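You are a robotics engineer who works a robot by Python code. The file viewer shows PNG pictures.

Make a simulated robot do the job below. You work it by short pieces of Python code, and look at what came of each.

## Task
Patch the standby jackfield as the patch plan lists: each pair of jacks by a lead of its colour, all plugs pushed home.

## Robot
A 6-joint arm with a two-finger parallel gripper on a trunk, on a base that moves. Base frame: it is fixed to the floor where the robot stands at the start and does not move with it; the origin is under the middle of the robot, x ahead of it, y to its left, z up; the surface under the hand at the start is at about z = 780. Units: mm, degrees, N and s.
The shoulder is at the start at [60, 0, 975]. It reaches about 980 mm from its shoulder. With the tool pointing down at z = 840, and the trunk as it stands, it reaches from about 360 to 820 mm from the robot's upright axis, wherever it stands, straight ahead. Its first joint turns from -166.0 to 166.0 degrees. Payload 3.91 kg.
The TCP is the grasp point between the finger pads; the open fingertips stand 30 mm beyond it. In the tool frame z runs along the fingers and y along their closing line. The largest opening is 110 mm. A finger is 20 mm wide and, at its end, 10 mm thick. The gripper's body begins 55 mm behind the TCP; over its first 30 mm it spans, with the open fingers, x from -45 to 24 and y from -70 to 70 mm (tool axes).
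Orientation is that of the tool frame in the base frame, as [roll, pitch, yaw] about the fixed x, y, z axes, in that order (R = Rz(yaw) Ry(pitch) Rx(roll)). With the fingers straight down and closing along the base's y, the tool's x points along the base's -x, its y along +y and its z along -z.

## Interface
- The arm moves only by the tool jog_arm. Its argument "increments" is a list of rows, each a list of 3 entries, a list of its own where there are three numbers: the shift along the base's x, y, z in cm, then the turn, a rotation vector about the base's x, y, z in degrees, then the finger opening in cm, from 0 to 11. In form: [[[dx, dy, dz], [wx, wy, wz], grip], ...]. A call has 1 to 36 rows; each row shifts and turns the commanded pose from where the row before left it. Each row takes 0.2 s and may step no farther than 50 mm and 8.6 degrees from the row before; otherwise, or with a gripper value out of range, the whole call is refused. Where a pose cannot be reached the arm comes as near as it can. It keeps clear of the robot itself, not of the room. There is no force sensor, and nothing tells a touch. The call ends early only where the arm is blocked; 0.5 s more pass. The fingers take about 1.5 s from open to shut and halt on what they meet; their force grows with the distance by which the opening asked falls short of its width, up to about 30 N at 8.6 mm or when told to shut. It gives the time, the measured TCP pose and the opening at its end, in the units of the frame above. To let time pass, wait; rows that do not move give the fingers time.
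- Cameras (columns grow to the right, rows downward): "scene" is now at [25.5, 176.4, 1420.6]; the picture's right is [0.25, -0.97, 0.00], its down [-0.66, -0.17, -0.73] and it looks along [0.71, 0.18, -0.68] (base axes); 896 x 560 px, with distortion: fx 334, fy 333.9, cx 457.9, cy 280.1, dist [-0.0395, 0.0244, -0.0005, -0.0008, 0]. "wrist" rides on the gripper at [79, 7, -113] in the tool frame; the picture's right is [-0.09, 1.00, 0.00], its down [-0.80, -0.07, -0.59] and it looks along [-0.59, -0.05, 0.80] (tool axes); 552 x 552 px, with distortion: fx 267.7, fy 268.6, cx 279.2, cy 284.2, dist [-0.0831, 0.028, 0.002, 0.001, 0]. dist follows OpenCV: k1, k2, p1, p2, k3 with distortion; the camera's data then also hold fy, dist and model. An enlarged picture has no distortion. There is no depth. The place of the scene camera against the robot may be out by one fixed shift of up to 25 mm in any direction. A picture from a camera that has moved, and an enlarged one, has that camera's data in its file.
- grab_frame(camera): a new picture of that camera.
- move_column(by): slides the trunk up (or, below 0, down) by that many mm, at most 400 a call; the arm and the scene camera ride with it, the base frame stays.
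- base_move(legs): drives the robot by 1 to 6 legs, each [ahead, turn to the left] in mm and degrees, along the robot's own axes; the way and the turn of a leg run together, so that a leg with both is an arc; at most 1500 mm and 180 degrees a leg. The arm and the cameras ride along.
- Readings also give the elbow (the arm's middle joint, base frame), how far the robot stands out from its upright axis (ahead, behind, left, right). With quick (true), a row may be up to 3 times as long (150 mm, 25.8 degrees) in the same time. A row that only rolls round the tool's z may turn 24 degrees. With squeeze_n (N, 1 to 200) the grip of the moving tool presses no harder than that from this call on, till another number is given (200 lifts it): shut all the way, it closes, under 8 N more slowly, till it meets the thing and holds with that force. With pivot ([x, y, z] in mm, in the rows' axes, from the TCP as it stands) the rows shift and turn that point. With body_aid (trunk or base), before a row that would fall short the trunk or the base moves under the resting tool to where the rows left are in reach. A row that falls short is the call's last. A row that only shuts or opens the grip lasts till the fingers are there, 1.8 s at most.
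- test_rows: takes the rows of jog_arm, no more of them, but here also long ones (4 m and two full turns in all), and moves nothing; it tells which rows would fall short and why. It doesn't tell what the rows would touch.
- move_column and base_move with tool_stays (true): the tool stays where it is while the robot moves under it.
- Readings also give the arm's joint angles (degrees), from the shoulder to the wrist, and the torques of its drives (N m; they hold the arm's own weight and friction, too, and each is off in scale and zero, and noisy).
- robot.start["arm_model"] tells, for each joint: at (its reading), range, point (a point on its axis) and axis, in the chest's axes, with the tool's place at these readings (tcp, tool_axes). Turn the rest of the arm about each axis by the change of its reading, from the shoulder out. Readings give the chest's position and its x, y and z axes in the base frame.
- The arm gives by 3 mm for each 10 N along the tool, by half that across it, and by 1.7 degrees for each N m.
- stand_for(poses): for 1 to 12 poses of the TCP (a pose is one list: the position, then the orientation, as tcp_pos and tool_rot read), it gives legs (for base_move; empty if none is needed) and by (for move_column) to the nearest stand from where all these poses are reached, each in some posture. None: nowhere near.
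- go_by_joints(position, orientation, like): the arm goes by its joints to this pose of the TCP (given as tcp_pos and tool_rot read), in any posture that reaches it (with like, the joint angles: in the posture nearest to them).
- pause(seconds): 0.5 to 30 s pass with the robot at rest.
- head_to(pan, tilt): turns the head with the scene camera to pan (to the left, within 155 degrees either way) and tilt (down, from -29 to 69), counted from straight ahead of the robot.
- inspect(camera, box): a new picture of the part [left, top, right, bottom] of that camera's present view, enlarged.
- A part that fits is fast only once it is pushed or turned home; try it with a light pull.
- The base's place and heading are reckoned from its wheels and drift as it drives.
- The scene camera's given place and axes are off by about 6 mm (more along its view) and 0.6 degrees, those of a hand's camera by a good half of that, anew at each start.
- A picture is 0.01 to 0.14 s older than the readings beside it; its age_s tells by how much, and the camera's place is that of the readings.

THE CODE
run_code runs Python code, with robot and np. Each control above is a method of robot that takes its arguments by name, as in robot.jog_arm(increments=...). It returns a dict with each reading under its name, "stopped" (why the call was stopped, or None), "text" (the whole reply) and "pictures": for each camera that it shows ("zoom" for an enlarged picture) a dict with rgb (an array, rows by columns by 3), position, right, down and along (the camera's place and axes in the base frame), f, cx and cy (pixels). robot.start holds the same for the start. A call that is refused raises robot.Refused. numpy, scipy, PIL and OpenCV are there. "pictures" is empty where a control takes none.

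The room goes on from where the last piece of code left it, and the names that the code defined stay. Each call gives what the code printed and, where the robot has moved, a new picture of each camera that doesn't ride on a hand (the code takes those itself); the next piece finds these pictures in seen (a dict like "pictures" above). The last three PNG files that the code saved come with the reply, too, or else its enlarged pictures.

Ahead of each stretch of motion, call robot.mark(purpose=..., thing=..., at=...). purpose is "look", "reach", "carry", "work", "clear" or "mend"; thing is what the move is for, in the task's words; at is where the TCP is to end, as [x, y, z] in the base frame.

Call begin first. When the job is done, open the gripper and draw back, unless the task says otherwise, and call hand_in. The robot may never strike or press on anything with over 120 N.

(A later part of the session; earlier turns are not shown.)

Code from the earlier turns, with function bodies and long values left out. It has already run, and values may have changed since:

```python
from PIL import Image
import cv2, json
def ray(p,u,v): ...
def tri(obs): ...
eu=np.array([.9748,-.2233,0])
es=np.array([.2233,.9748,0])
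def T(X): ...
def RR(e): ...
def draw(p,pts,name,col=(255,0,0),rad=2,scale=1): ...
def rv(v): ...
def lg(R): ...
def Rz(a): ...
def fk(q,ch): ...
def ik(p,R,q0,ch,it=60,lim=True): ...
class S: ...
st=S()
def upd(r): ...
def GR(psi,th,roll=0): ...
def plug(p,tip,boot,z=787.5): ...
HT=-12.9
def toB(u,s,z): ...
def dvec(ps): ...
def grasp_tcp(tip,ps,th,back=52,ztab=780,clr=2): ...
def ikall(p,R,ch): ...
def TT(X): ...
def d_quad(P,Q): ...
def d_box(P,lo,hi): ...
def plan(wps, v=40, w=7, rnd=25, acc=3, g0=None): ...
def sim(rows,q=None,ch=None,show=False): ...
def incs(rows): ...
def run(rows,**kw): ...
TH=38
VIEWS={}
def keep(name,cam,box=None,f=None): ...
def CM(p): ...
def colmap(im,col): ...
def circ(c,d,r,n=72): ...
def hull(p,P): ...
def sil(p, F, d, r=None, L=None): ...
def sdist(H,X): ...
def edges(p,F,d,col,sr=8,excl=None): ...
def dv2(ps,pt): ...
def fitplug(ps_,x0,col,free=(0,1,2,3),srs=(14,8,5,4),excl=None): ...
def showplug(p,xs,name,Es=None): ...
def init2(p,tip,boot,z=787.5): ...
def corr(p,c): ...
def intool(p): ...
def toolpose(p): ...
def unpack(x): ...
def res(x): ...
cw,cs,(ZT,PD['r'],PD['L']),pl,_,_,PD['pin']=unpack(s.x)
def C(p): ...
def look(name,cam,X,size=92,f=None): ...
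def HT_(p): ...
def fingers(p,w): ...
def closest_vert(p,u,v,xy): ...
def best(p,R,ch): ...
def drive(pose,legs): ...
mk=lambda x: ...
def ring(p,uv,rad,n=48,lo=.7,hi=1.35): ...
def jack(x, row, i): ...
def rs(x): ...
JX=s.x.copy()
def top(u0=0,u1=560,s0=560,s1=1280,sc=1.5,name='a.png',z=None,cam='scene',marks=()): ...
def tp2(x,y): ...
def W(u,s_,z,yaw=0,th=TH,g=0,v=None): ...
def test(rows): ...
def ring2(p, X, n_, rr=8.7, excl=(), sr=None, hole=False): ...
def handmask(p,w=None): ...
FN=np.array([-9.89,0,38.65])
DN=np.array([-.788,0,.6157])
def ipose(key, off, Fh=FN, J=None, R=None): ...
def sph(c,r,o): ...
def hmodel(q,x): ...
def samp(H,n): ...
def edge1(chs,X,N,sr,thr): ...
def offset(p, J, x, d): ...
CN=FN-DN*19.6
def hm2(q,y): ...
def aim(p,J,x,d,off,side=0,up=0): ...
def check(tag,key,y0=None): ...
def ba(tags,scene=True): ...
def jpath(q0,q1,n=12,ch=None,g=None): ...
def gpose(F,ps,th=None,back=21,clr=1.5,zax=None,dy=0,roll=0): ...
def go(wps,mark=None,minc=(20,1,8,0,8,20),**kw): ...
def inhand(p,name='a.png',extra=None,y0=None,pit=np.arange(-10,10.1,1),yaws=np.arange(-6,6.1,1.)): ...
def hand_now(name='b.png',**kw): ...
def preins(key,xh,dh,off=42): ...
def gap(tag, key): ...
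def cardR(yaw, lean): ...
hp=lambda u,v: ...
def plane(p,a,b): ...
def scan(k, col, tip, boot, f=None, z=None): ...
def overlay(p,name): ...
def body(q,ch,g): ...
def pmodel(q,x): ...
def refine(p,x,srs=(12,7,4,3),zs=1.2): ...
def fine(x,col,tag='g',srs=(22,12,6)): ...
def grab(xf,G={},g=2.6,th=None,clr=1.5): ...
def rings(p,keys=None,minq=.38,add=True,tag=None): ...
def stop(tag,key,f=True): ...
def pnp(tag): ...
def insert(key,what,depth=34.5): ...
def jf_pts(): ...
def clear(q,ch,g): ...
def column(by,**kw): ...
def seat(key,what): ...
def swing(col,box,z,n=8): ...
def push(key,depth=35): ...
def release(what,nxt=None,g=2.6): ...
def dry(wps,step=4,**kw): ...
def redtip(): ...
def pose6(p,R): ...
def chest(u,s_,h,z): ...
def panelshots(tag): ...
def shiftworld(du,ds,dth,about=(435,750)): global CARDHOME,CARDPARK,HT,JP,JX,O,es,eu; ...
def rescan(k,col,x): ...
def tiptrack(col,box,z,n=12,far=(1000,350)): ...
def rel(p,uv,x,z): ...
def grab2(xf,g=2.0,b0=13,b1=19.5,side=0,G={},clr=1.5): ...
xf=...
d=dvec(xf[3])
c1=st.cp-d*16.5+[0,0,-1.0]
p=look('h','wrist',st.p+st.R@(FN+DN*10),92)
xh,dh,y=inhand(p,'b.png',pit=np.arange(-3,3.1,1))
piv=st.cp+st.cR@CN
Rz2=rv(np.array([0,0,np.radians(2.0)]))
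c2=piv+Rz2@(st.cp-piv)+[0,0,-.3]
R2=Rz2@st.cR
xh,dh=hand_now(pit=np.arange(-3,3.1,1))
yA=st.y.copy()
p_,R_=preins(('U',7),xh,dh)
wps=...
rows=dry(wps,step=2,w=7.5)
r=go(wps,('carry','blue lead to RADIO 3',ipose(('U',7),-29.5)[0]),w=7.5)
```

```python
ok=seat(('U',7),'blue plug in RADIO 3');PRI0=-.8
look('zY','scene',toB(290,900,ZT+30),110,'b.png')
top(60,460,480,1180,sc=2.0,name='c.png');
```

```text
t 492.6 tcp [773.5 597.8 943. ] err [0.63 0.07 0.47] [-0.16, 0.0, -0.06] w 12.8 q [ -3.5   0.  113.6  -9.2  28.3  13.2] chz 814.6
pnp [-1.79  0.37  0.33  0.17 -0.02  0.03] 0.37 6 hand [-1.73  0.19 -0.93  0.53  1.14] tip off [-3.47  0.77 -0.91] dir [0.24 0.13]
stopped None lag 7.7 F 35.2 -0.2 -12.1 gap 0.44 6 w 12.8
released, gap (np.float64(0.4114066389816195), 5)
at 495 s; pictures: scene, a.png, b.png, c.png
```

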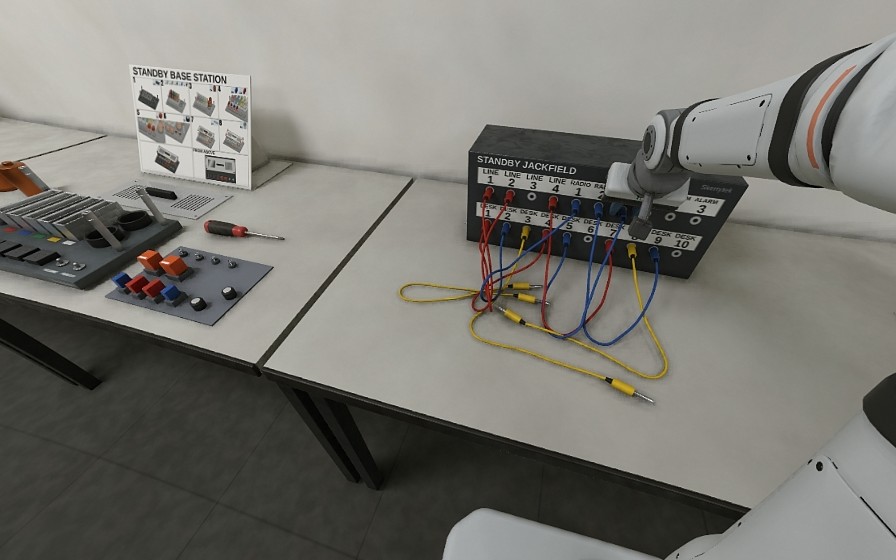

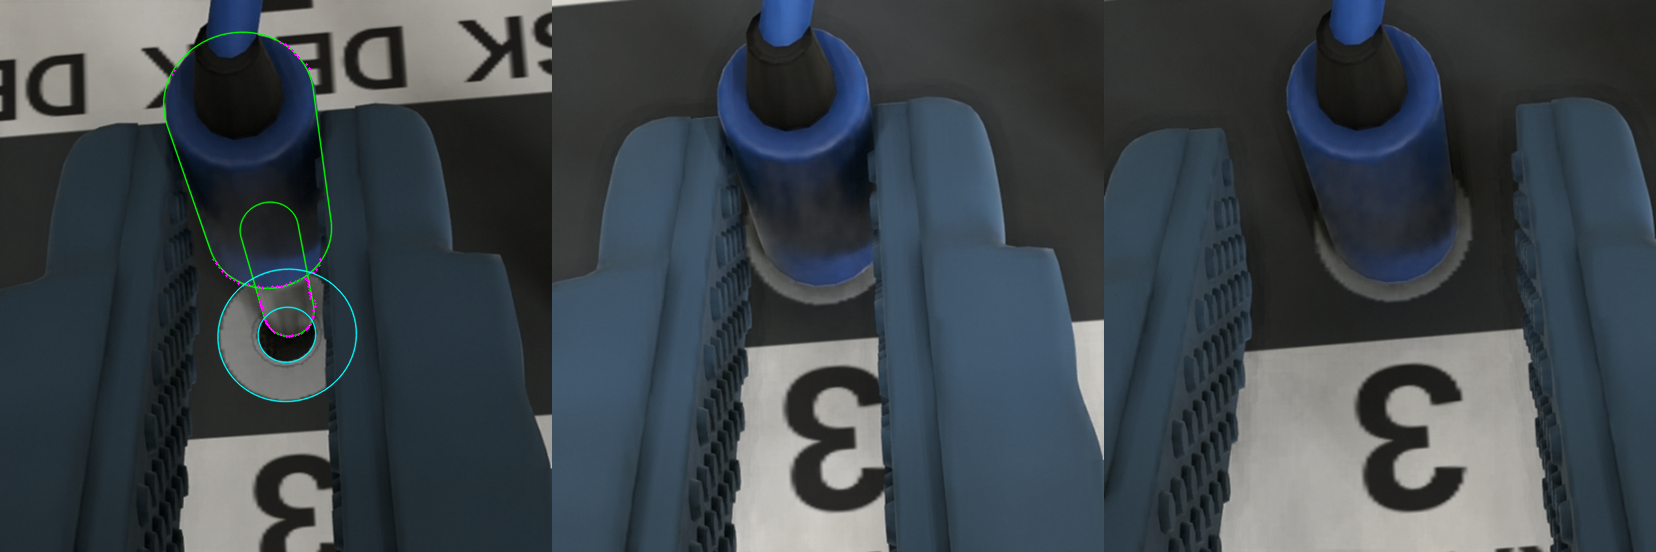

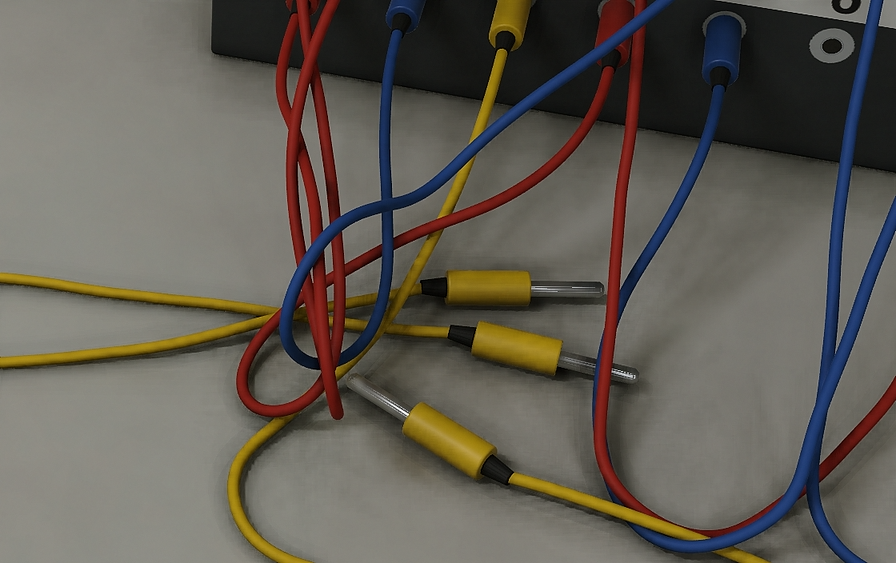

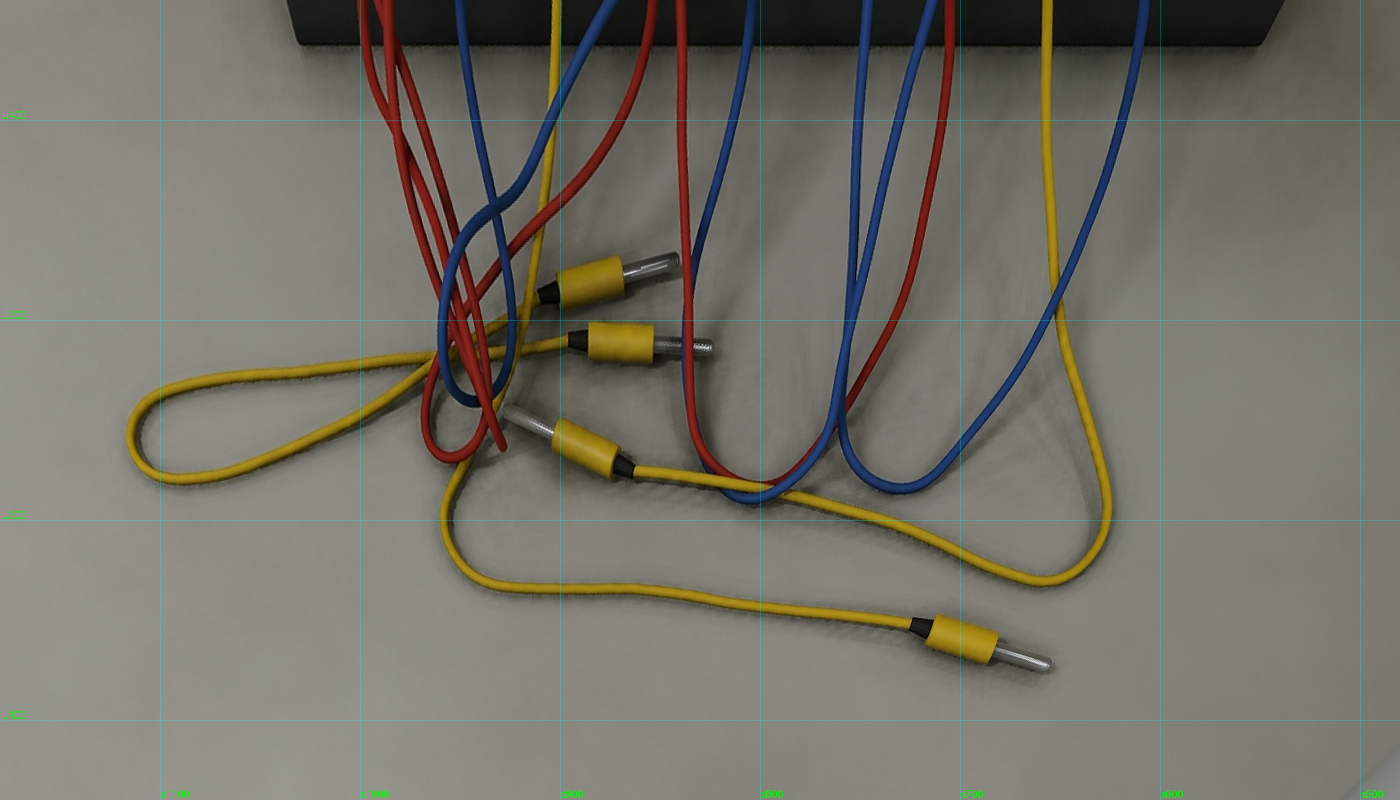

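```python
keep('zY2','scene',[450,190,640,340],f='a.png')
x=scan('y5','y',(287,823),(290,897),'b.png')
gp,gR=gpose(x[:3],x[3],th=22,back=27);n=dvec(JX[3]);print(best(gp,gR,st.ch),T(gp))
wps=[(st.cp+[0,0,24]-n*10,st.cR,2.6,18),W(335,750,1015,-10,32,2.6),W(290,830,1010,-55,24,2.6),(gp+[0,0,135],gR,2.2,30),(gp+[0,0,115],gR,2.2,16)]
rows=dry(wps,step=2,w=7.8,v=44);test(rows)
print(CN,DN,FN,CN+19.6*DN)
```

```text
y5 [284.1 854.5 788.5] -93.2 m 0.52 103
[-29.45  21.49 101.25 -19.    71.2  133.04] [285.71 883.46 814.84]
rows 20 ikerr 0.0 maxdq 11.0 min|j6| 29.2 clear [478.  10.  45. 118.  94. 280.] at [ 0  0  0 19 19  0] endq [-29.  16.  90. -18.  87. 128.]
0 [398. 727. 954.] [ -3.   3. 108.  -9.  31.  13.] 0.0
2 [371. 736. 985.] [ -6.  -0. 106. -11.  39.  19.] 0.0
4 [ 330.  760. 1014.] [-12.  -3. 103. -18.  54.  37.] 0.0
6 [ 315.  786. 1013.] [-18.  -1. 100. -24.  63.  58.] 0.0
8 [ 300.  812. 1011.] [-23.   2.  96. -25.  73.  76.] 0.0
10 [ 291.  833. 1005.] [-26.   5.  93. -24.  80.  89.] 0.0
12 [289. 847. 991.] [-28.   8.  92. -23.  83. 100.] 0.0
14 [287. 861. 975.] [-29.  11.  90. -22.  86. 111.] 0.0
16 [286. 875. 958.] [-29.  14.  89. -20.  88. 121.] 0.0
18 [286. 882. 937.] [-29.  16.  90. -18.  87. 127.] 0.0
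every row is in reach ... 
[ 5.55  0.   26.58] [-0.79  0.    0.62] [-9.89  0.   38.65] [-9.89  0.   38.65]
at 495 s; pictures: scene, a.png, b.png
```

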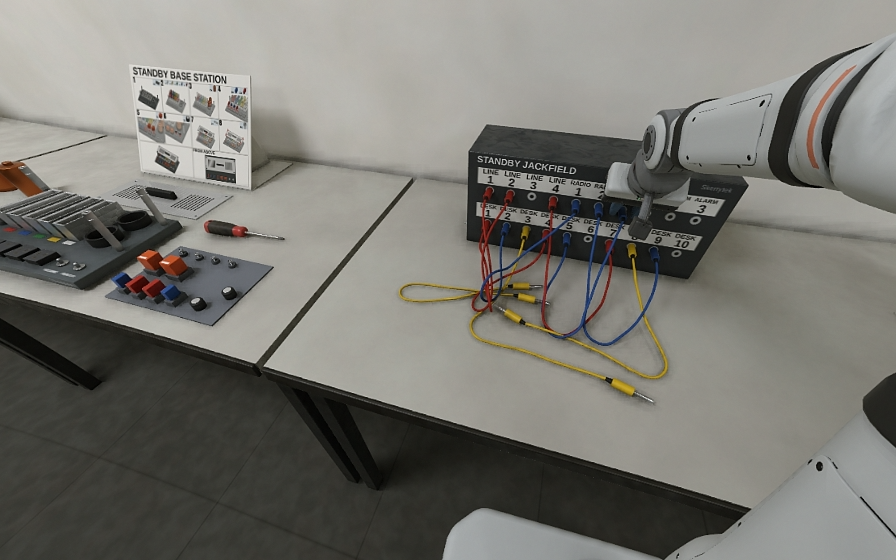

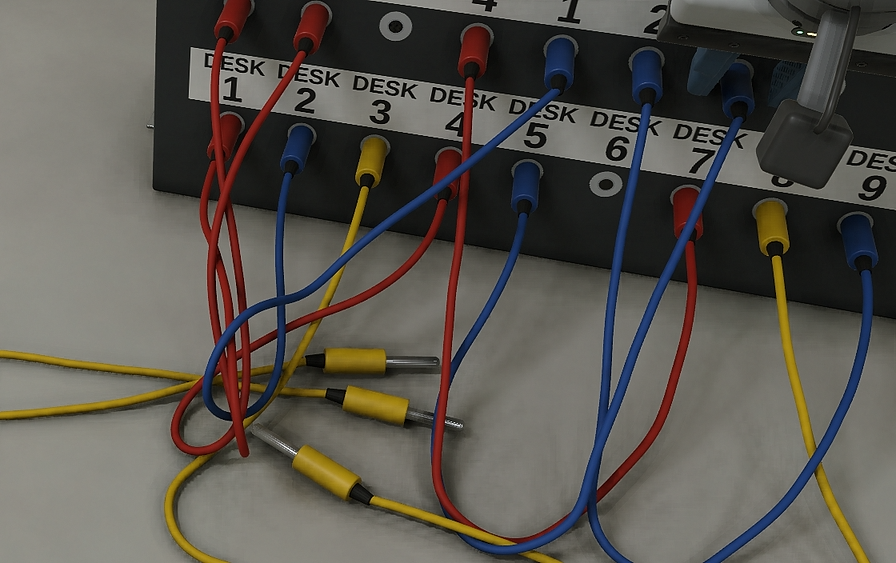

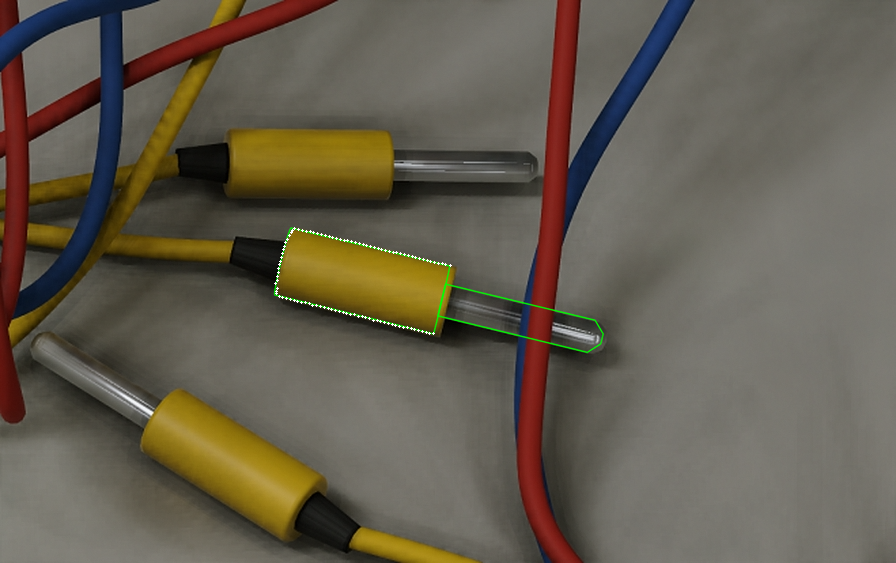

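```python
r=go(wps,('reach','plug of the loose yellow lead',gp),w=7.8,v=44)
if r: keep('wY','wrist',f='a.png');keep('wY2','wrist',[130,0,470,340],f='b.png')
```

```text
rows 20 ikerr 0.0 maxdq 11.0 min|j6| 29.2 clear [478.  10.  45. 118.  94. 280.] at [ 0  0  0 19 19  0] endq [-29.  16.  90. -18.  87. 128.]
every row is in reach ... 
t 499.8 tcp [727.7 769.7 930.1] err [ 1.25 -0.11  0.26] [-0.22, -0.03, -0.19] w 23.6 q [-29.5  16.2  90.5 -18.1  86.6 128.1] chz 814.7
at 500 s; pictures: scene, a.png, b.png
```

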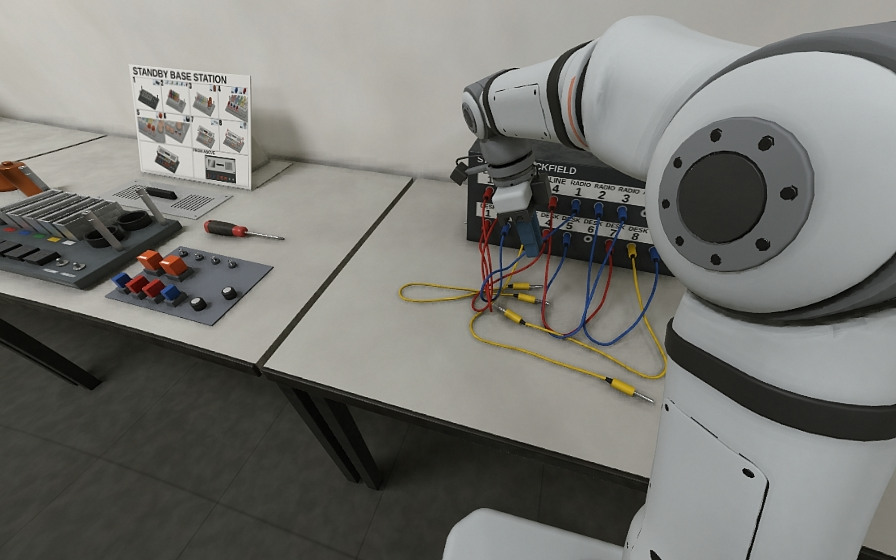

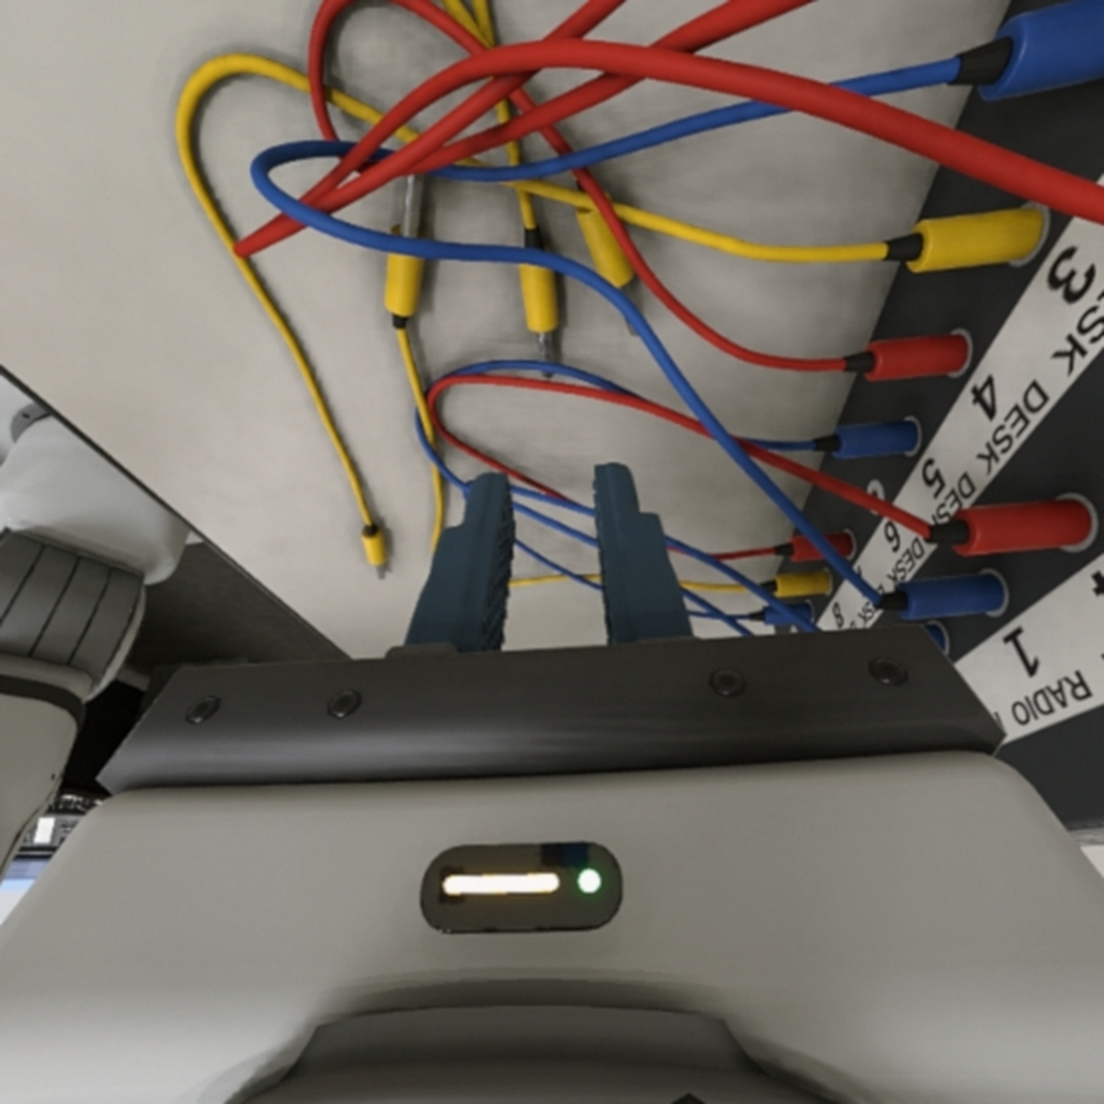

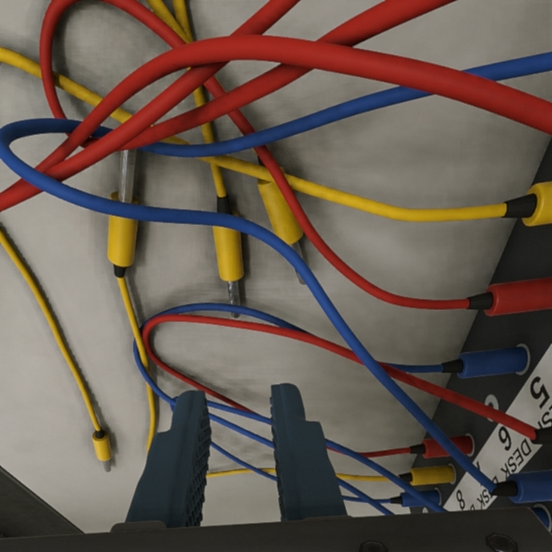

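```python
def dens(P,k=30): P=np.array(P,float);t=np.linspace(0,len(P)-1,len(P)*k);return np.stack([np.interp(t,np.arange(len(P)),P[:,j]) for j in range(P.shape[1])],1)
def tricurve(pa,A,pb,B):
    out=[];Bd=dens(B);RB=[ray(C(pb),*b) for b in Bd]
    for a in A:
        o,d=ray(C(pa),*a);bst=None
        for o2,d2 in RB:
            t=np.linalg.lstsq(np.stack([d,-d2],1),o2-o,rcond=None)[0];e=np.linalg.norm(o+d*t[0]-o2-d2*t[1])
            if t[0]>0 and(bst is None or e<bst[0]): bst=(e,o+d*t[0])
        out.append(np.r_[T(bst[1]),bst[0]])
    return np.array(out)
wY,zY=VIEWS['wY'],VIEWS['zY2']
cC=tricurve(wY,np.array([(880,602),(800,520),(720,437),(660,355),(625,305),(575,272),(520,256),(440,250),(370,238),(300,213),(262,185)])/2,zY,[(556,93),(500,138),(440,185),(380,230),(330,272),(300,294),(262,307),(228,330),(208,375),(215,405)])
cU2=tricurve(wY,np.array([(1100,205),(950,145),(800,92),(680,66),(560,52),(480,68),(410,108),(350,165)])/2,zY,[(303,53),(270,95),(240,150),(220,210),(212,280),(217,340),(228,390),(238,430),(246,453)])
cU4=tricurve(wY,np.array([(925,528),(840,490),(760,453),(690,420),(620,397),(540,385),(460,381)])/2,zY,[(469,78),(464,200),(452,310),(443,400),(437,470),(450,510)])
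print(cC.round(0));print(cU2.round(0));print(cU4.round(0))
```

```text
[[396. 813. 919.   0.]
 [365. 842. 899.   0.]
 [339. 868. 882.   0.]
 [321. 889. 865.   0.]
 [312. 901. 855.   0.]
 [299. 911. 850.   0.]
 [284. 919. 853.   0.]
 [264. 929. 861.   0.]
 [249. 936. 865.   0.]
 [233. 944. 861.   0.]
 [222. 948. 850.   1.]]
[[384. 946. 916.   0.]
 [362. 954. 906.   0.]
 [340. 960. 893.   0.]
 [322. 963. 880.   0.]
 [301. 962. 855.   0.]
 [278. 952. 809.   0.]
 [261. 953. 834.   2.]
 [244. 946. 844.   0.]]
[[396. 855. 915.   0.]
 [378. 850. 895.   0.]
 [358. 846. 871.   0.]
 [336. 843. 848.   0.]
 [311. 840. 826.   0.]
 [276. 837. 808.   0.]
 [234. 825. 781.   0.]]
at 500 s; pictures: none, as the robot has not moved
```

```python
NOM38=(TH,CN.copy(),DN.copy(),FN.copy())
UPN=np.array([-.6157,0,-.788])
def hm2(q,y):
    d=rv(np.radians([0,y[3],0]))@(DN+np.array([0,np.radians(y[4]),0]));d/=np.linalg.norm(d)
    F_=CN+y[0]*DN+np.array([0,y[1],0])+y[2]*UPN+19.6*d
    return np.r_[F_,y[3],y[4]]
def setnom(th,back=21):
    global TH,CN,DN,FN,UPN
    s_,c_=np.sin(np.radians(th)),np.cos(np.radians(th));TH=th;DN=np.array([-c_,0,s_]);UPN=np.array([-s_,0,-c_])
    CN=np.array([10,0,30.])+5.44*UPN+(back-19.6)*DN;FN=CN+19.6*DN
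setnom(38);print(CN,DN,FN,NOM38)
r=go([(gp+[0,0,32],gR,1.9,22)],None)
if r: xf=fine(x,'y');keep('w0','wrist',f='b.png')
```

```text
[ 5.55  0.   26.58] [-0.79  0.    0.62] [-9.9   0.   38.64] (38, array([ 5.55,  0.  , 26.58]), array([-0.79,  0.  ,  0.62]), array([-9.89,  0.  , 38.65]))
rows 5 ikerr 0.0 maxdq 2.9 min|j6| 75.4 clear [509. 119.  85.  35.  90. 355.] at [0 0 4 4 4 4] endq [-29.  20.  99. -19.  75. 132.]
t 501.1 tcp [727.3 770.4 846.8] err [ 0.85  0.59 -0.04] [-0.19, 0.06, -0.13] w 19.2 q [-29.5  19.8  98.7 -18.7  75.5 131.9] chz 814.7
plug [281.42 860.71 790.74] -93.7 pitch -3.9 shift [-1.19  6.62  2.24 -0.58 -3.89] track [-0.11 -1.19 -0.4 ]
at 501 s; pictures: scene, a.png, b.png
```

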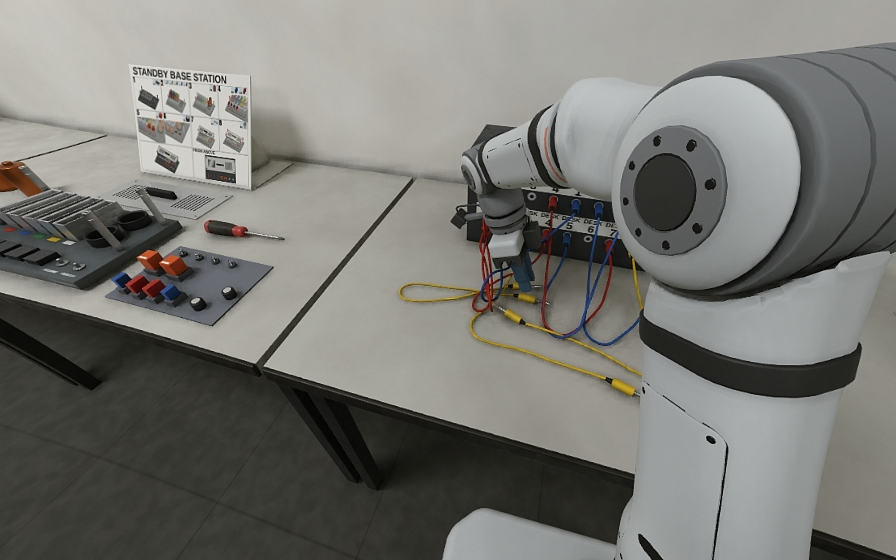

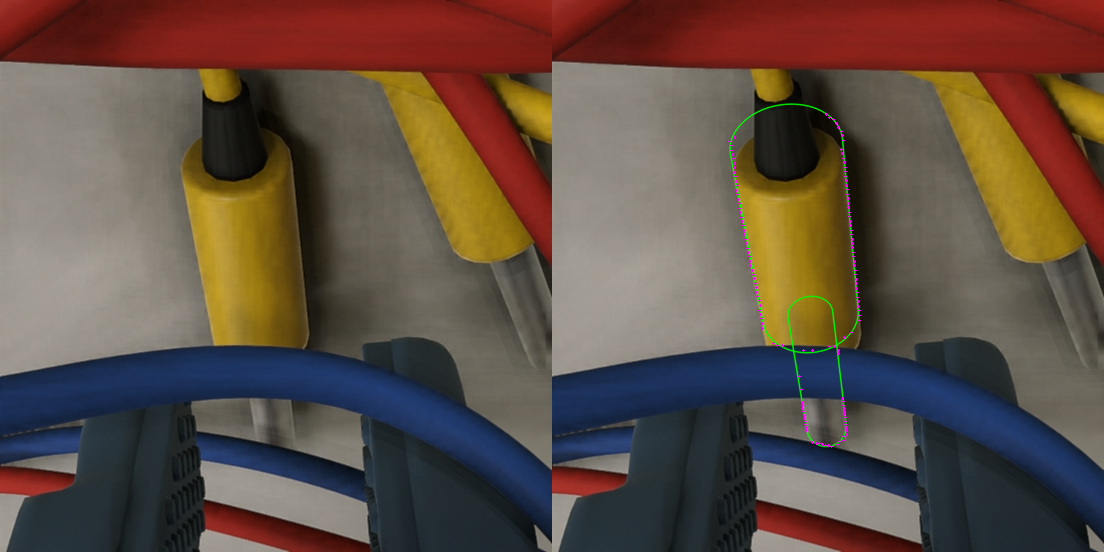

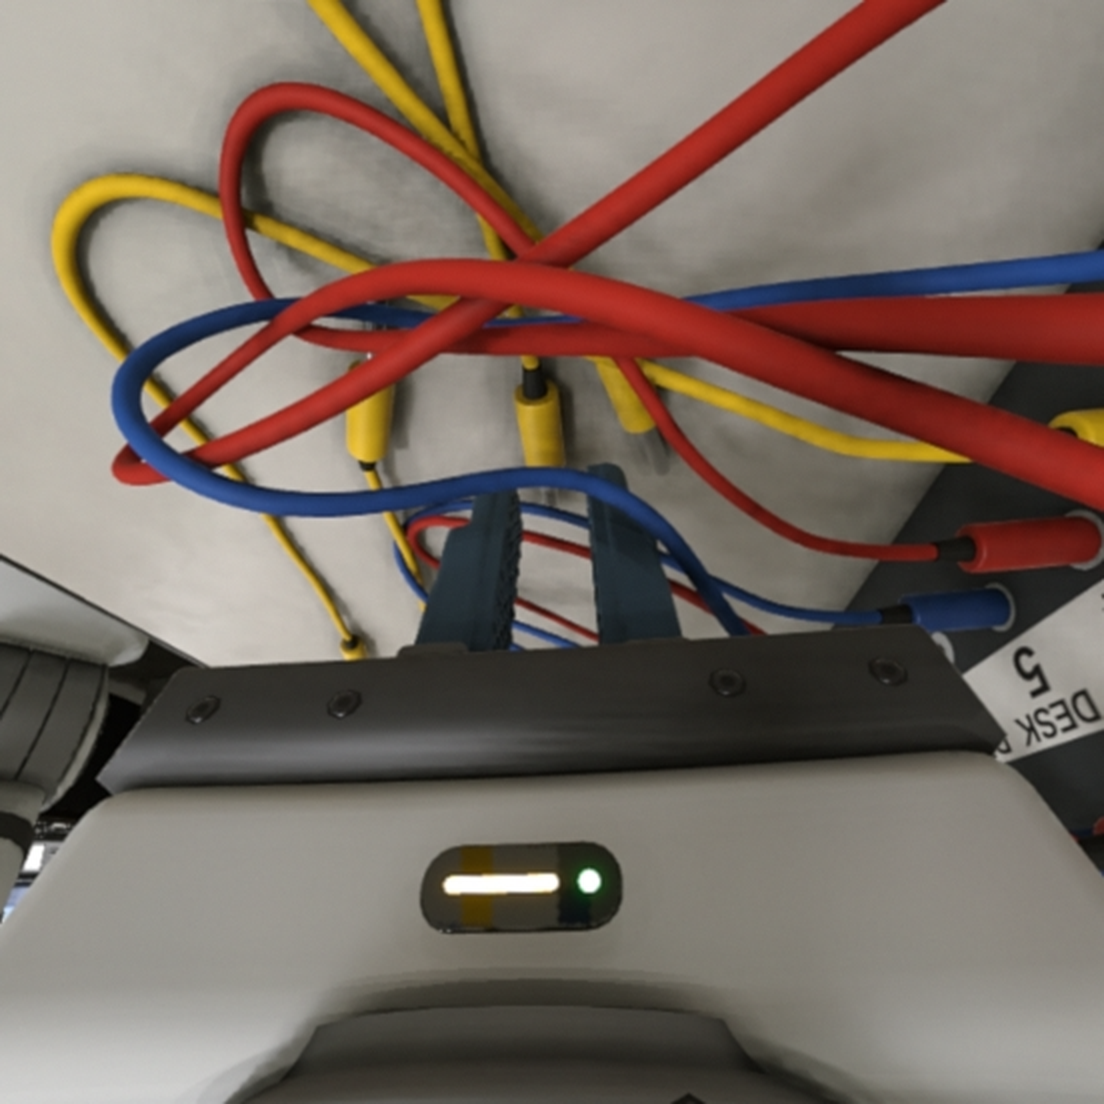

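```python
q1=C(VIEWS['g']);q2=C(VIEWS['wY2'])
x0=xf.copy();x0[2]=789.6;x0[4]=-.5;x0[:2]=toB(281.5,856,0)[:2]
def box(a,b,c,d): return hull_pts(a,b,c,d)
import scipy.spatial as _sp
def poly(P): P=np.array(P,float);return P[_sp.ConvexHull(P).vertices]
e1=poly([(0,335),(552,335),(552,552),(0,552)]);print(sdist(e1,np.array([[200.,400],[200,200]])))
e2=poly([(150,150),(300,150),(300,238),(150,232)])
for ps,ex in(([q1],[[e1]]),([q2],[[e2]]),([q1,q2],[[e1],[e2]])):
    y,E,m=fitplug(ps,x0,'y',free=(0,1,3),srs=(22,12,6,4),excl=ex);print(T(y[:3]).round(1),round(y[3]-HT,1),m)
y1,E,m=fitplug([q1],x0,'y',free=(0,1,3),srs=(22,12,6,4),excl=[[e1]]);showplug(q1,[y1],'a.png',E)
```

```text
[-65. 135.]
[280.8 855.2 789.6] -93.4 0.26599094322204353
[280.6 856.5 789.6] -93.5 0.4863497446322598
[280.8 856.1 789.6] -93.5 0.33770317525345384
at 501 s; pictures: a.png
```

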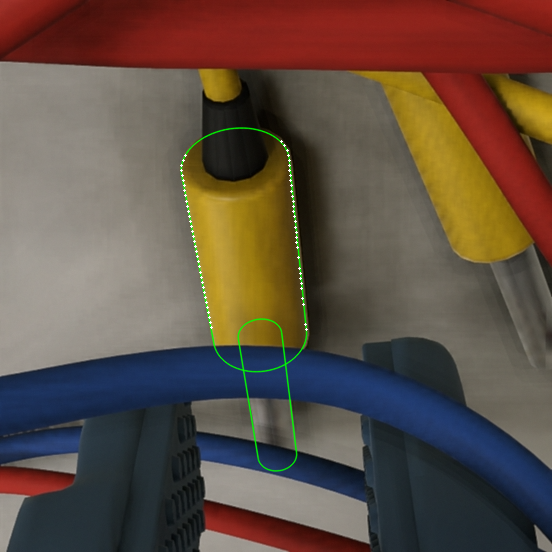

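```python
setnom(22,27);PRI0=-.5
xf=y1.copy();xf[:3]+=es*.3
gp,gR=gpose(xf[:3],xf[3],th=22,back=27,zax=xf[2]-.3)
rows=plan([(gp-st.err,gR,1.9)],v=12);rows+=[(rows[-1][0],rows[-1][1],0.0)]
r=run(rows)
xh,dh=hand_now(pit=np.arange(-3,3.1,1));keep('w0','wrist',f='a.png');
```

```text
t 503.2 tcp [724.1 773.4 815.3] err [ 0.44  0.77 -0.74] [-0.22, -0.03, 0.15] w 12.2 q [-29.9  21.4 101.5 -19.   71.5 133.7] chz 814.7
hand [-0.63  0.17  0.5   2.35  0.15]
at 503 s; pictures: scene, b.png, a.png
```

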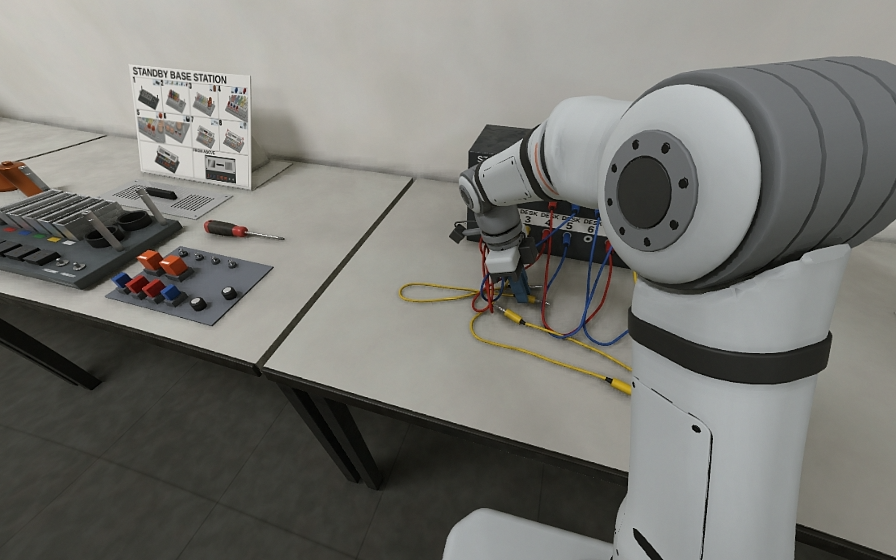

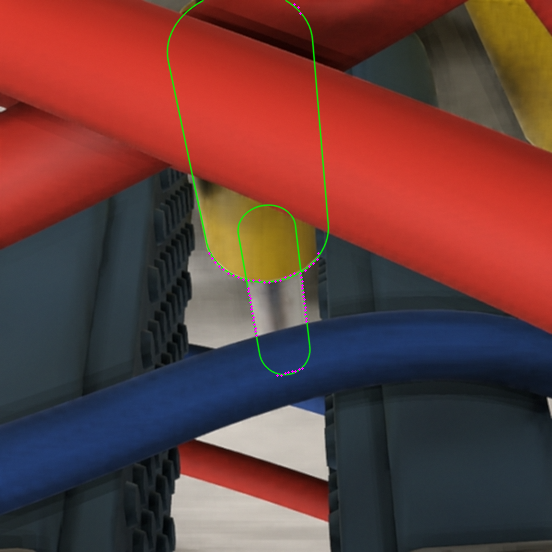

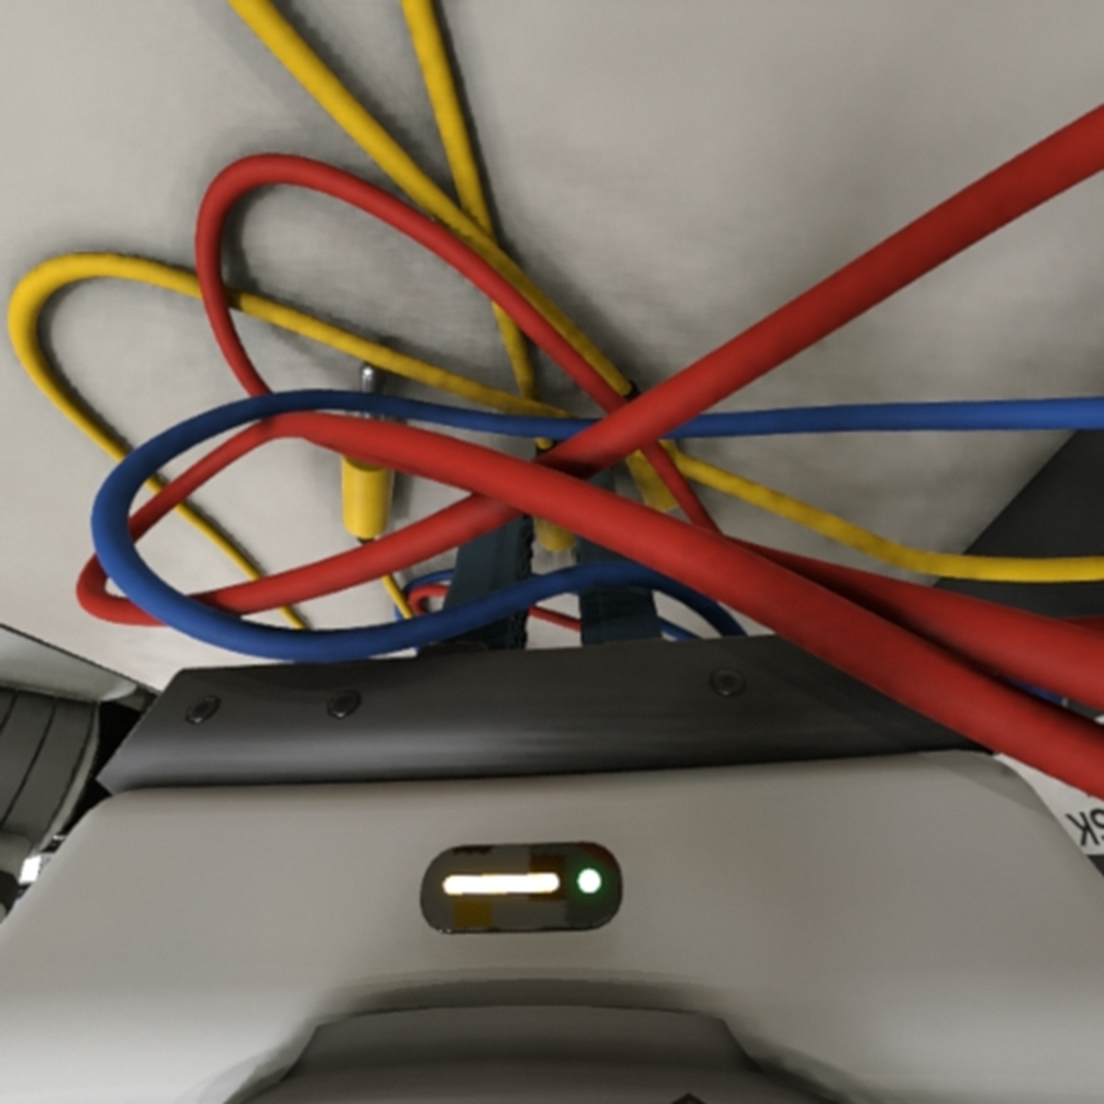

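```python
piv=st.cp+st.cR@CN
def turned(a,dp): Rr=rv(np.array([0,0,np.radians(a)]));return piv+Rr@(st.cp-piv)+dp,Rr@st.cR
wps=[(*turned(17,es*15+[0,0,4]),0,10),(*turned(17,es*8-eu*14+[0,0,70]),0,20),W(225,810,975,-72,20,v=28),W(215,665,1085,-72,18,v=28)]
rows=dry(wps,step=2,rnd=8,w=6);test(rows)
w2=[W(225,690,1280,-35,32,v=28),W(240,640,1400,-15,56,v=28),W(300,410,1400,-30,64,v=26)]
rows=dry(wps+w2,step=3,rnd=8,w=6);test(rows)
```

```text
rows 28 ikerr 0.0 maxdq 4.2 min|j6| 67.3 clear [479. 134.  90.   5.  78. 360.] at [27  0  0  0  0  0] endq [ -4.  -8.  94. -18.  90.  77.]
0 [282. 887. 816.] [-30.  21. 102. -19.  71. 133.] 0.0
2 [282. 889. 817.] [-31.  21. 102. -20.  70. 131.] 0.0
4 [281. 892. 818.] [-31.  20. 102. -20.  70. 129.] 0.0
6 [281. 894. 818.] [-32.  20. 103. -21.  69. 127.] 0.0
8 [280. 897. 819.] [-32.  20. 103. -22.  68. 125.] 0.0
10 [280. 899. 820.] [-32.  19. 104. -22.  67. 123.] 0.0
12 [276. 898. 838.] [-33.  17. 103. -22.  69. 121.] 0.0
14 [268. 894. 875.] [-33.  14. 102. -21.  74. 119.] 0.0
16 [254. 870. 911.] [-31.   9. 103. -21.  76. 115.] 0.0
18 [237. 835. 949.] [-28.   3. 104. -20.  79. 109.] 0.0
20 [224. 797. 985.] [-24.  -3. 104. -20.  82. 102.] 0.0
22 [ 221.  754. 1017.] [-18.  -6. 102. -19.  84.  94.] 0.0
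24 [ 218.  711. 1050.] [-11.  -8.  99. -19.  87.  86.] 0.0
26 [ 216.  673. 1079.] [ -5.  -8.  95. -18.  90.  78.] 0.0
every row is in reach ... 
rows 53 ikerr 0.0 maxdq 4.6 min|j6| 67.3 clear [398. 134.  90.   5.  78. 360.] at [52  0  0  0  0  0] endq [35. 11. 34.  3. 71. -3.]
0 [282. 887. 816.] [-30.  21. 102. -19.  71. 133.] 0.0
3 [281. 891. 817.] [-31.  21. 102. -20.  70. 130.] 0.0
6 [281. 895. 818.] [-32.  20. 103. -21.  69. 126.] 0.0
9 [280. 898. 820.] [-32.  19. 104. -22.  68. 123.] 0.0
12 [274. 897. 847.] [-33.  17. 103. -22.  70. 120.] 0.0
15 [258. 877. 903.] [-32.  10. 102. -21.  76. 116.] 0.0
18 [231. 823. 961.] [-27.   1. 105. -20.  80. 106.] 0.0
21 [ 222.  759. 1014.] [-19.  -5. 103. -19.  84.  95.] 0.0
24 [ 217.  692. 1064.] [ -8.  -8.  97. -18.  88.  82.] 0.0
27 [ 217.  670. 1122.] [ -5.  -9.  89. -19.  92.  70.] 0.0
30 [ 220.  678. 1184.] [ -8.  -8.  80. -22.  95.  59.] 0.0
33 [ 223.  686. 1246.] [ -9.  -7.  69. -23.  98.  46.] 0.0
36 [ 228.  681. 1302.] [ -9.  -5.  59. -23.  97.  33.] 0.0
39 [ 234.  661. 1350.] [ -4.  -6.  54. -20.  90.  22.] 0.0
42 [ 240.  639. 1397.] [  4.  -5.  48. -11.  82.   9.] 0.0
45 [ 259.  567. 1400.] [17. -3. 47. -4. 77.  3.] 0.0
48 [ 279.  492. 1400.] [27.  2. 43.  1. 73. -1.] 0.0
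51 [ 298.  420. 1400.] [35.  9. 36.  3. 71. -2.] 0.0
every row is in reach ...
at 503 s; pictures: scene
```

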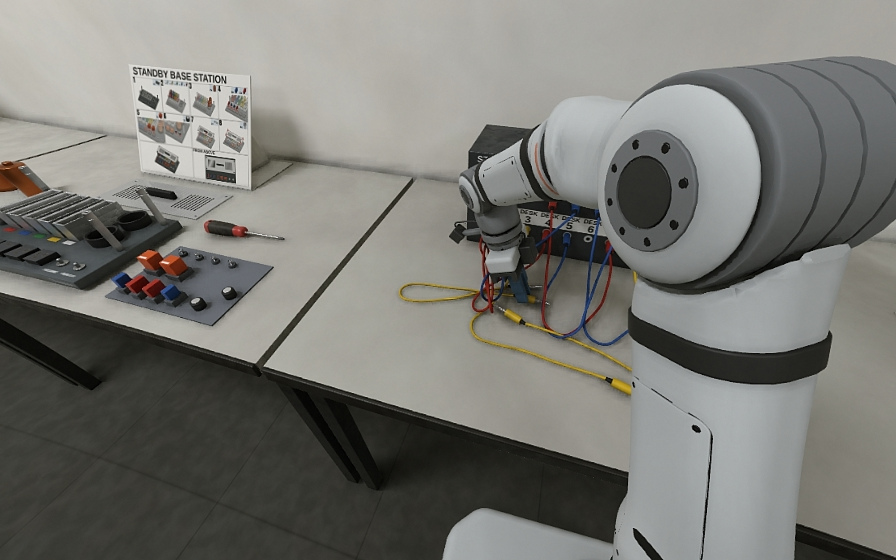

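```python
wps=[(*turned(17,es*14+[0,0,4]),0,22),(*turned(17,es*6-eu*14+[0,0,66]),0,22),W(230,810,950,-72,20,v=28),W(215,690,1040,-72,18,v=28)]
r=go(wps,('carry','yellow lead to DESK 10',ipose(('L',10),-29.5,Fh=FN)[0]),rnd=8,w=7)
if r: keep('s0','scene',[380,150,700,400],f='a.png');keep('w0','wrist',f='b.png')
```

```text
rows 19 ikerr 0.0 maxdq 4.0 min|j6| 67.3 clear [485. 134.  90.   5.  78. 360.] at [14  0  0  0  0  0] endq [ -8.  -9. 102. -18.  85.  83.]
every row is in reach ... 
t 507.5 tcp [ 613.   599.2 1040.2] err [0.13 1.12 0.2 ] [-0.29, -0.12, 0.03] w 12.1 q [ -7.9  -8.8 101.9 -18.1  84.5  83.3] chz 814.7
at 507 s; pictures: scene, a.png, b.png
```

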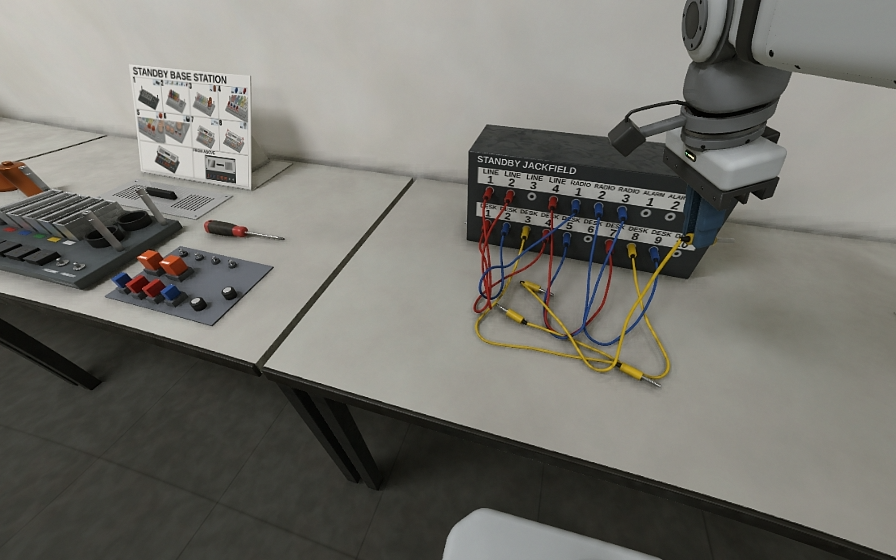

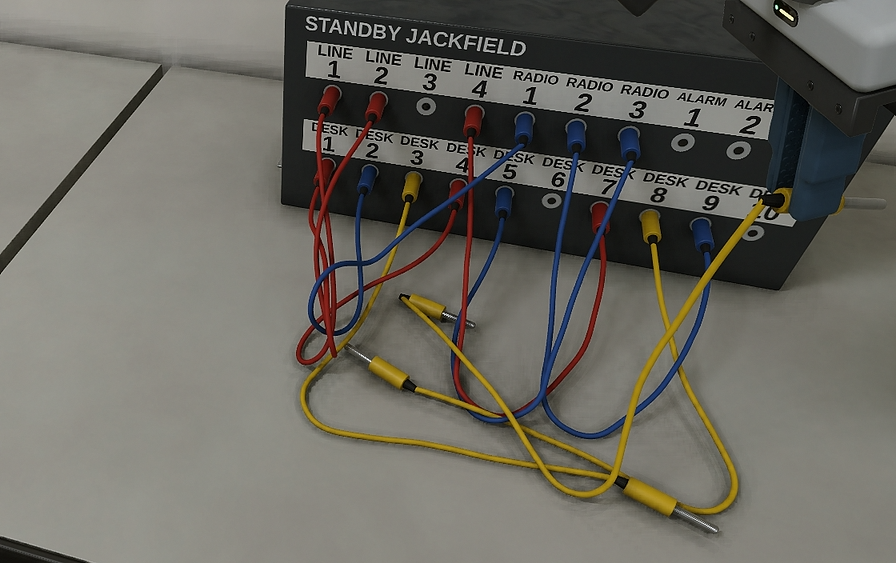

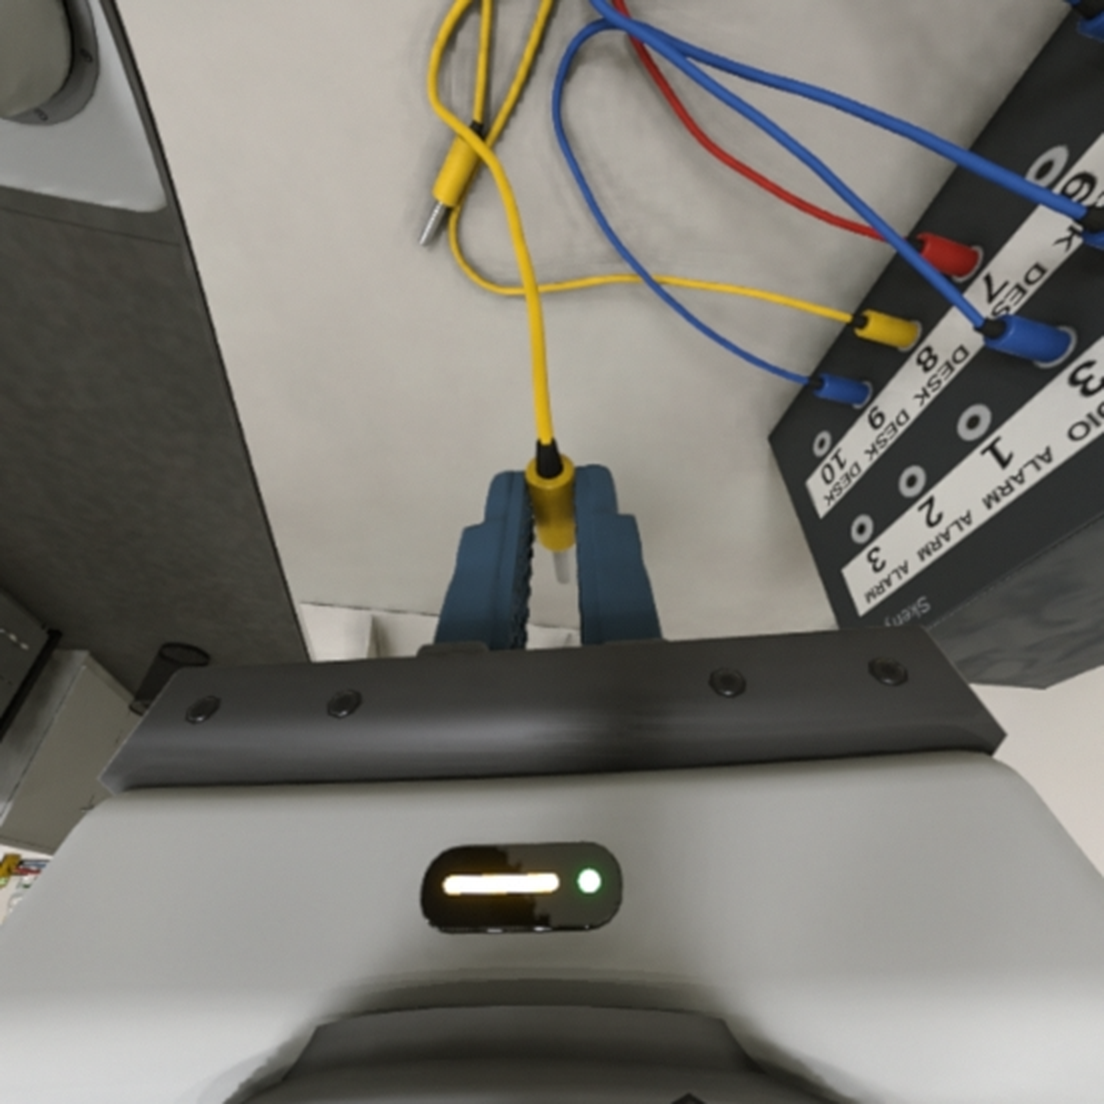

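```python
wps=[W(245,810,1200,-40,30,v=36),W(255,850,1330,-8,48,v=24),W(250,820,1425,4,66,v=22)]
rows=dry(wps,step=3)
r=go(wps,None)
if r:
    ims=[]
    for i in range(4):
        r_=robot.grab_frame(camera='scene');ims.append(cv2.resize(r_['pictures']['scene']['rgb'][130:410,420:720],None,fx=2,fy=2,interpolation=cv2.INTER_CUBIC))
    Image.fromarray(np.vstack([np.hstack(ims[i*2:i*2+2]) for i in range(2)])).save('a.png')
```

```text
rows 22 ikerr 0.0 maxdq 5.9 min|j6| 73.3 clear [485. 203. 195. 237. 113. 420.] at [ 3  1  0  0 14 15] endq [-27.  -4.  48. -23.  73.  18.]
0 [ 217.  697. 1049.] [ -9.  -9. 100. -18.  85.  82.] 0.0
3 [ 231.  753. 1123.] [-19.  -6.  88. -23.  92.  75.] 0.0
6 [ 244.  807. 1200.] [-28.  -2.  72. -28.  97.  63.] 0.0
9 [ 249.  824. 1246.] [-31.  -1.  66. -31.  95.  54.] 0.0
12 [ 252.  838. 1290.] [-33.  -1.  60. -32.  91.  43.] 0.0
15 [ 254.  845. 1336.] [-33.  -1.  54. -31.  87.  33.] 0.0
18 [ 252.  833. 1385.] [-30.  -3.  51. -28.  80.  25.] 0.0
21 [ 250.  820. 1425.] [-27.  -4.  48. -23.  73.  18.] 0.0
rows 22 ikerr 0.0 maxdq 5.9 min|j6| 73.3 clear [485. 203. 195. 237. 113. 420.] at [ 3  1  0  0 14 15] endq [-27.  -4.  48. -23.  73.  18.]
every row is in reach ... 
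t 512.2 tcp [ 678.6  717.1 1423.3] err [ 1.55  0.67 -1.7 ] [0.16, -0.03, 0.07] w 12.1 q [-26.4  -4.3  48.8 -23.2  72.9  17.7] chz 814.7
at 513 s; pictures: scene, a.png
```

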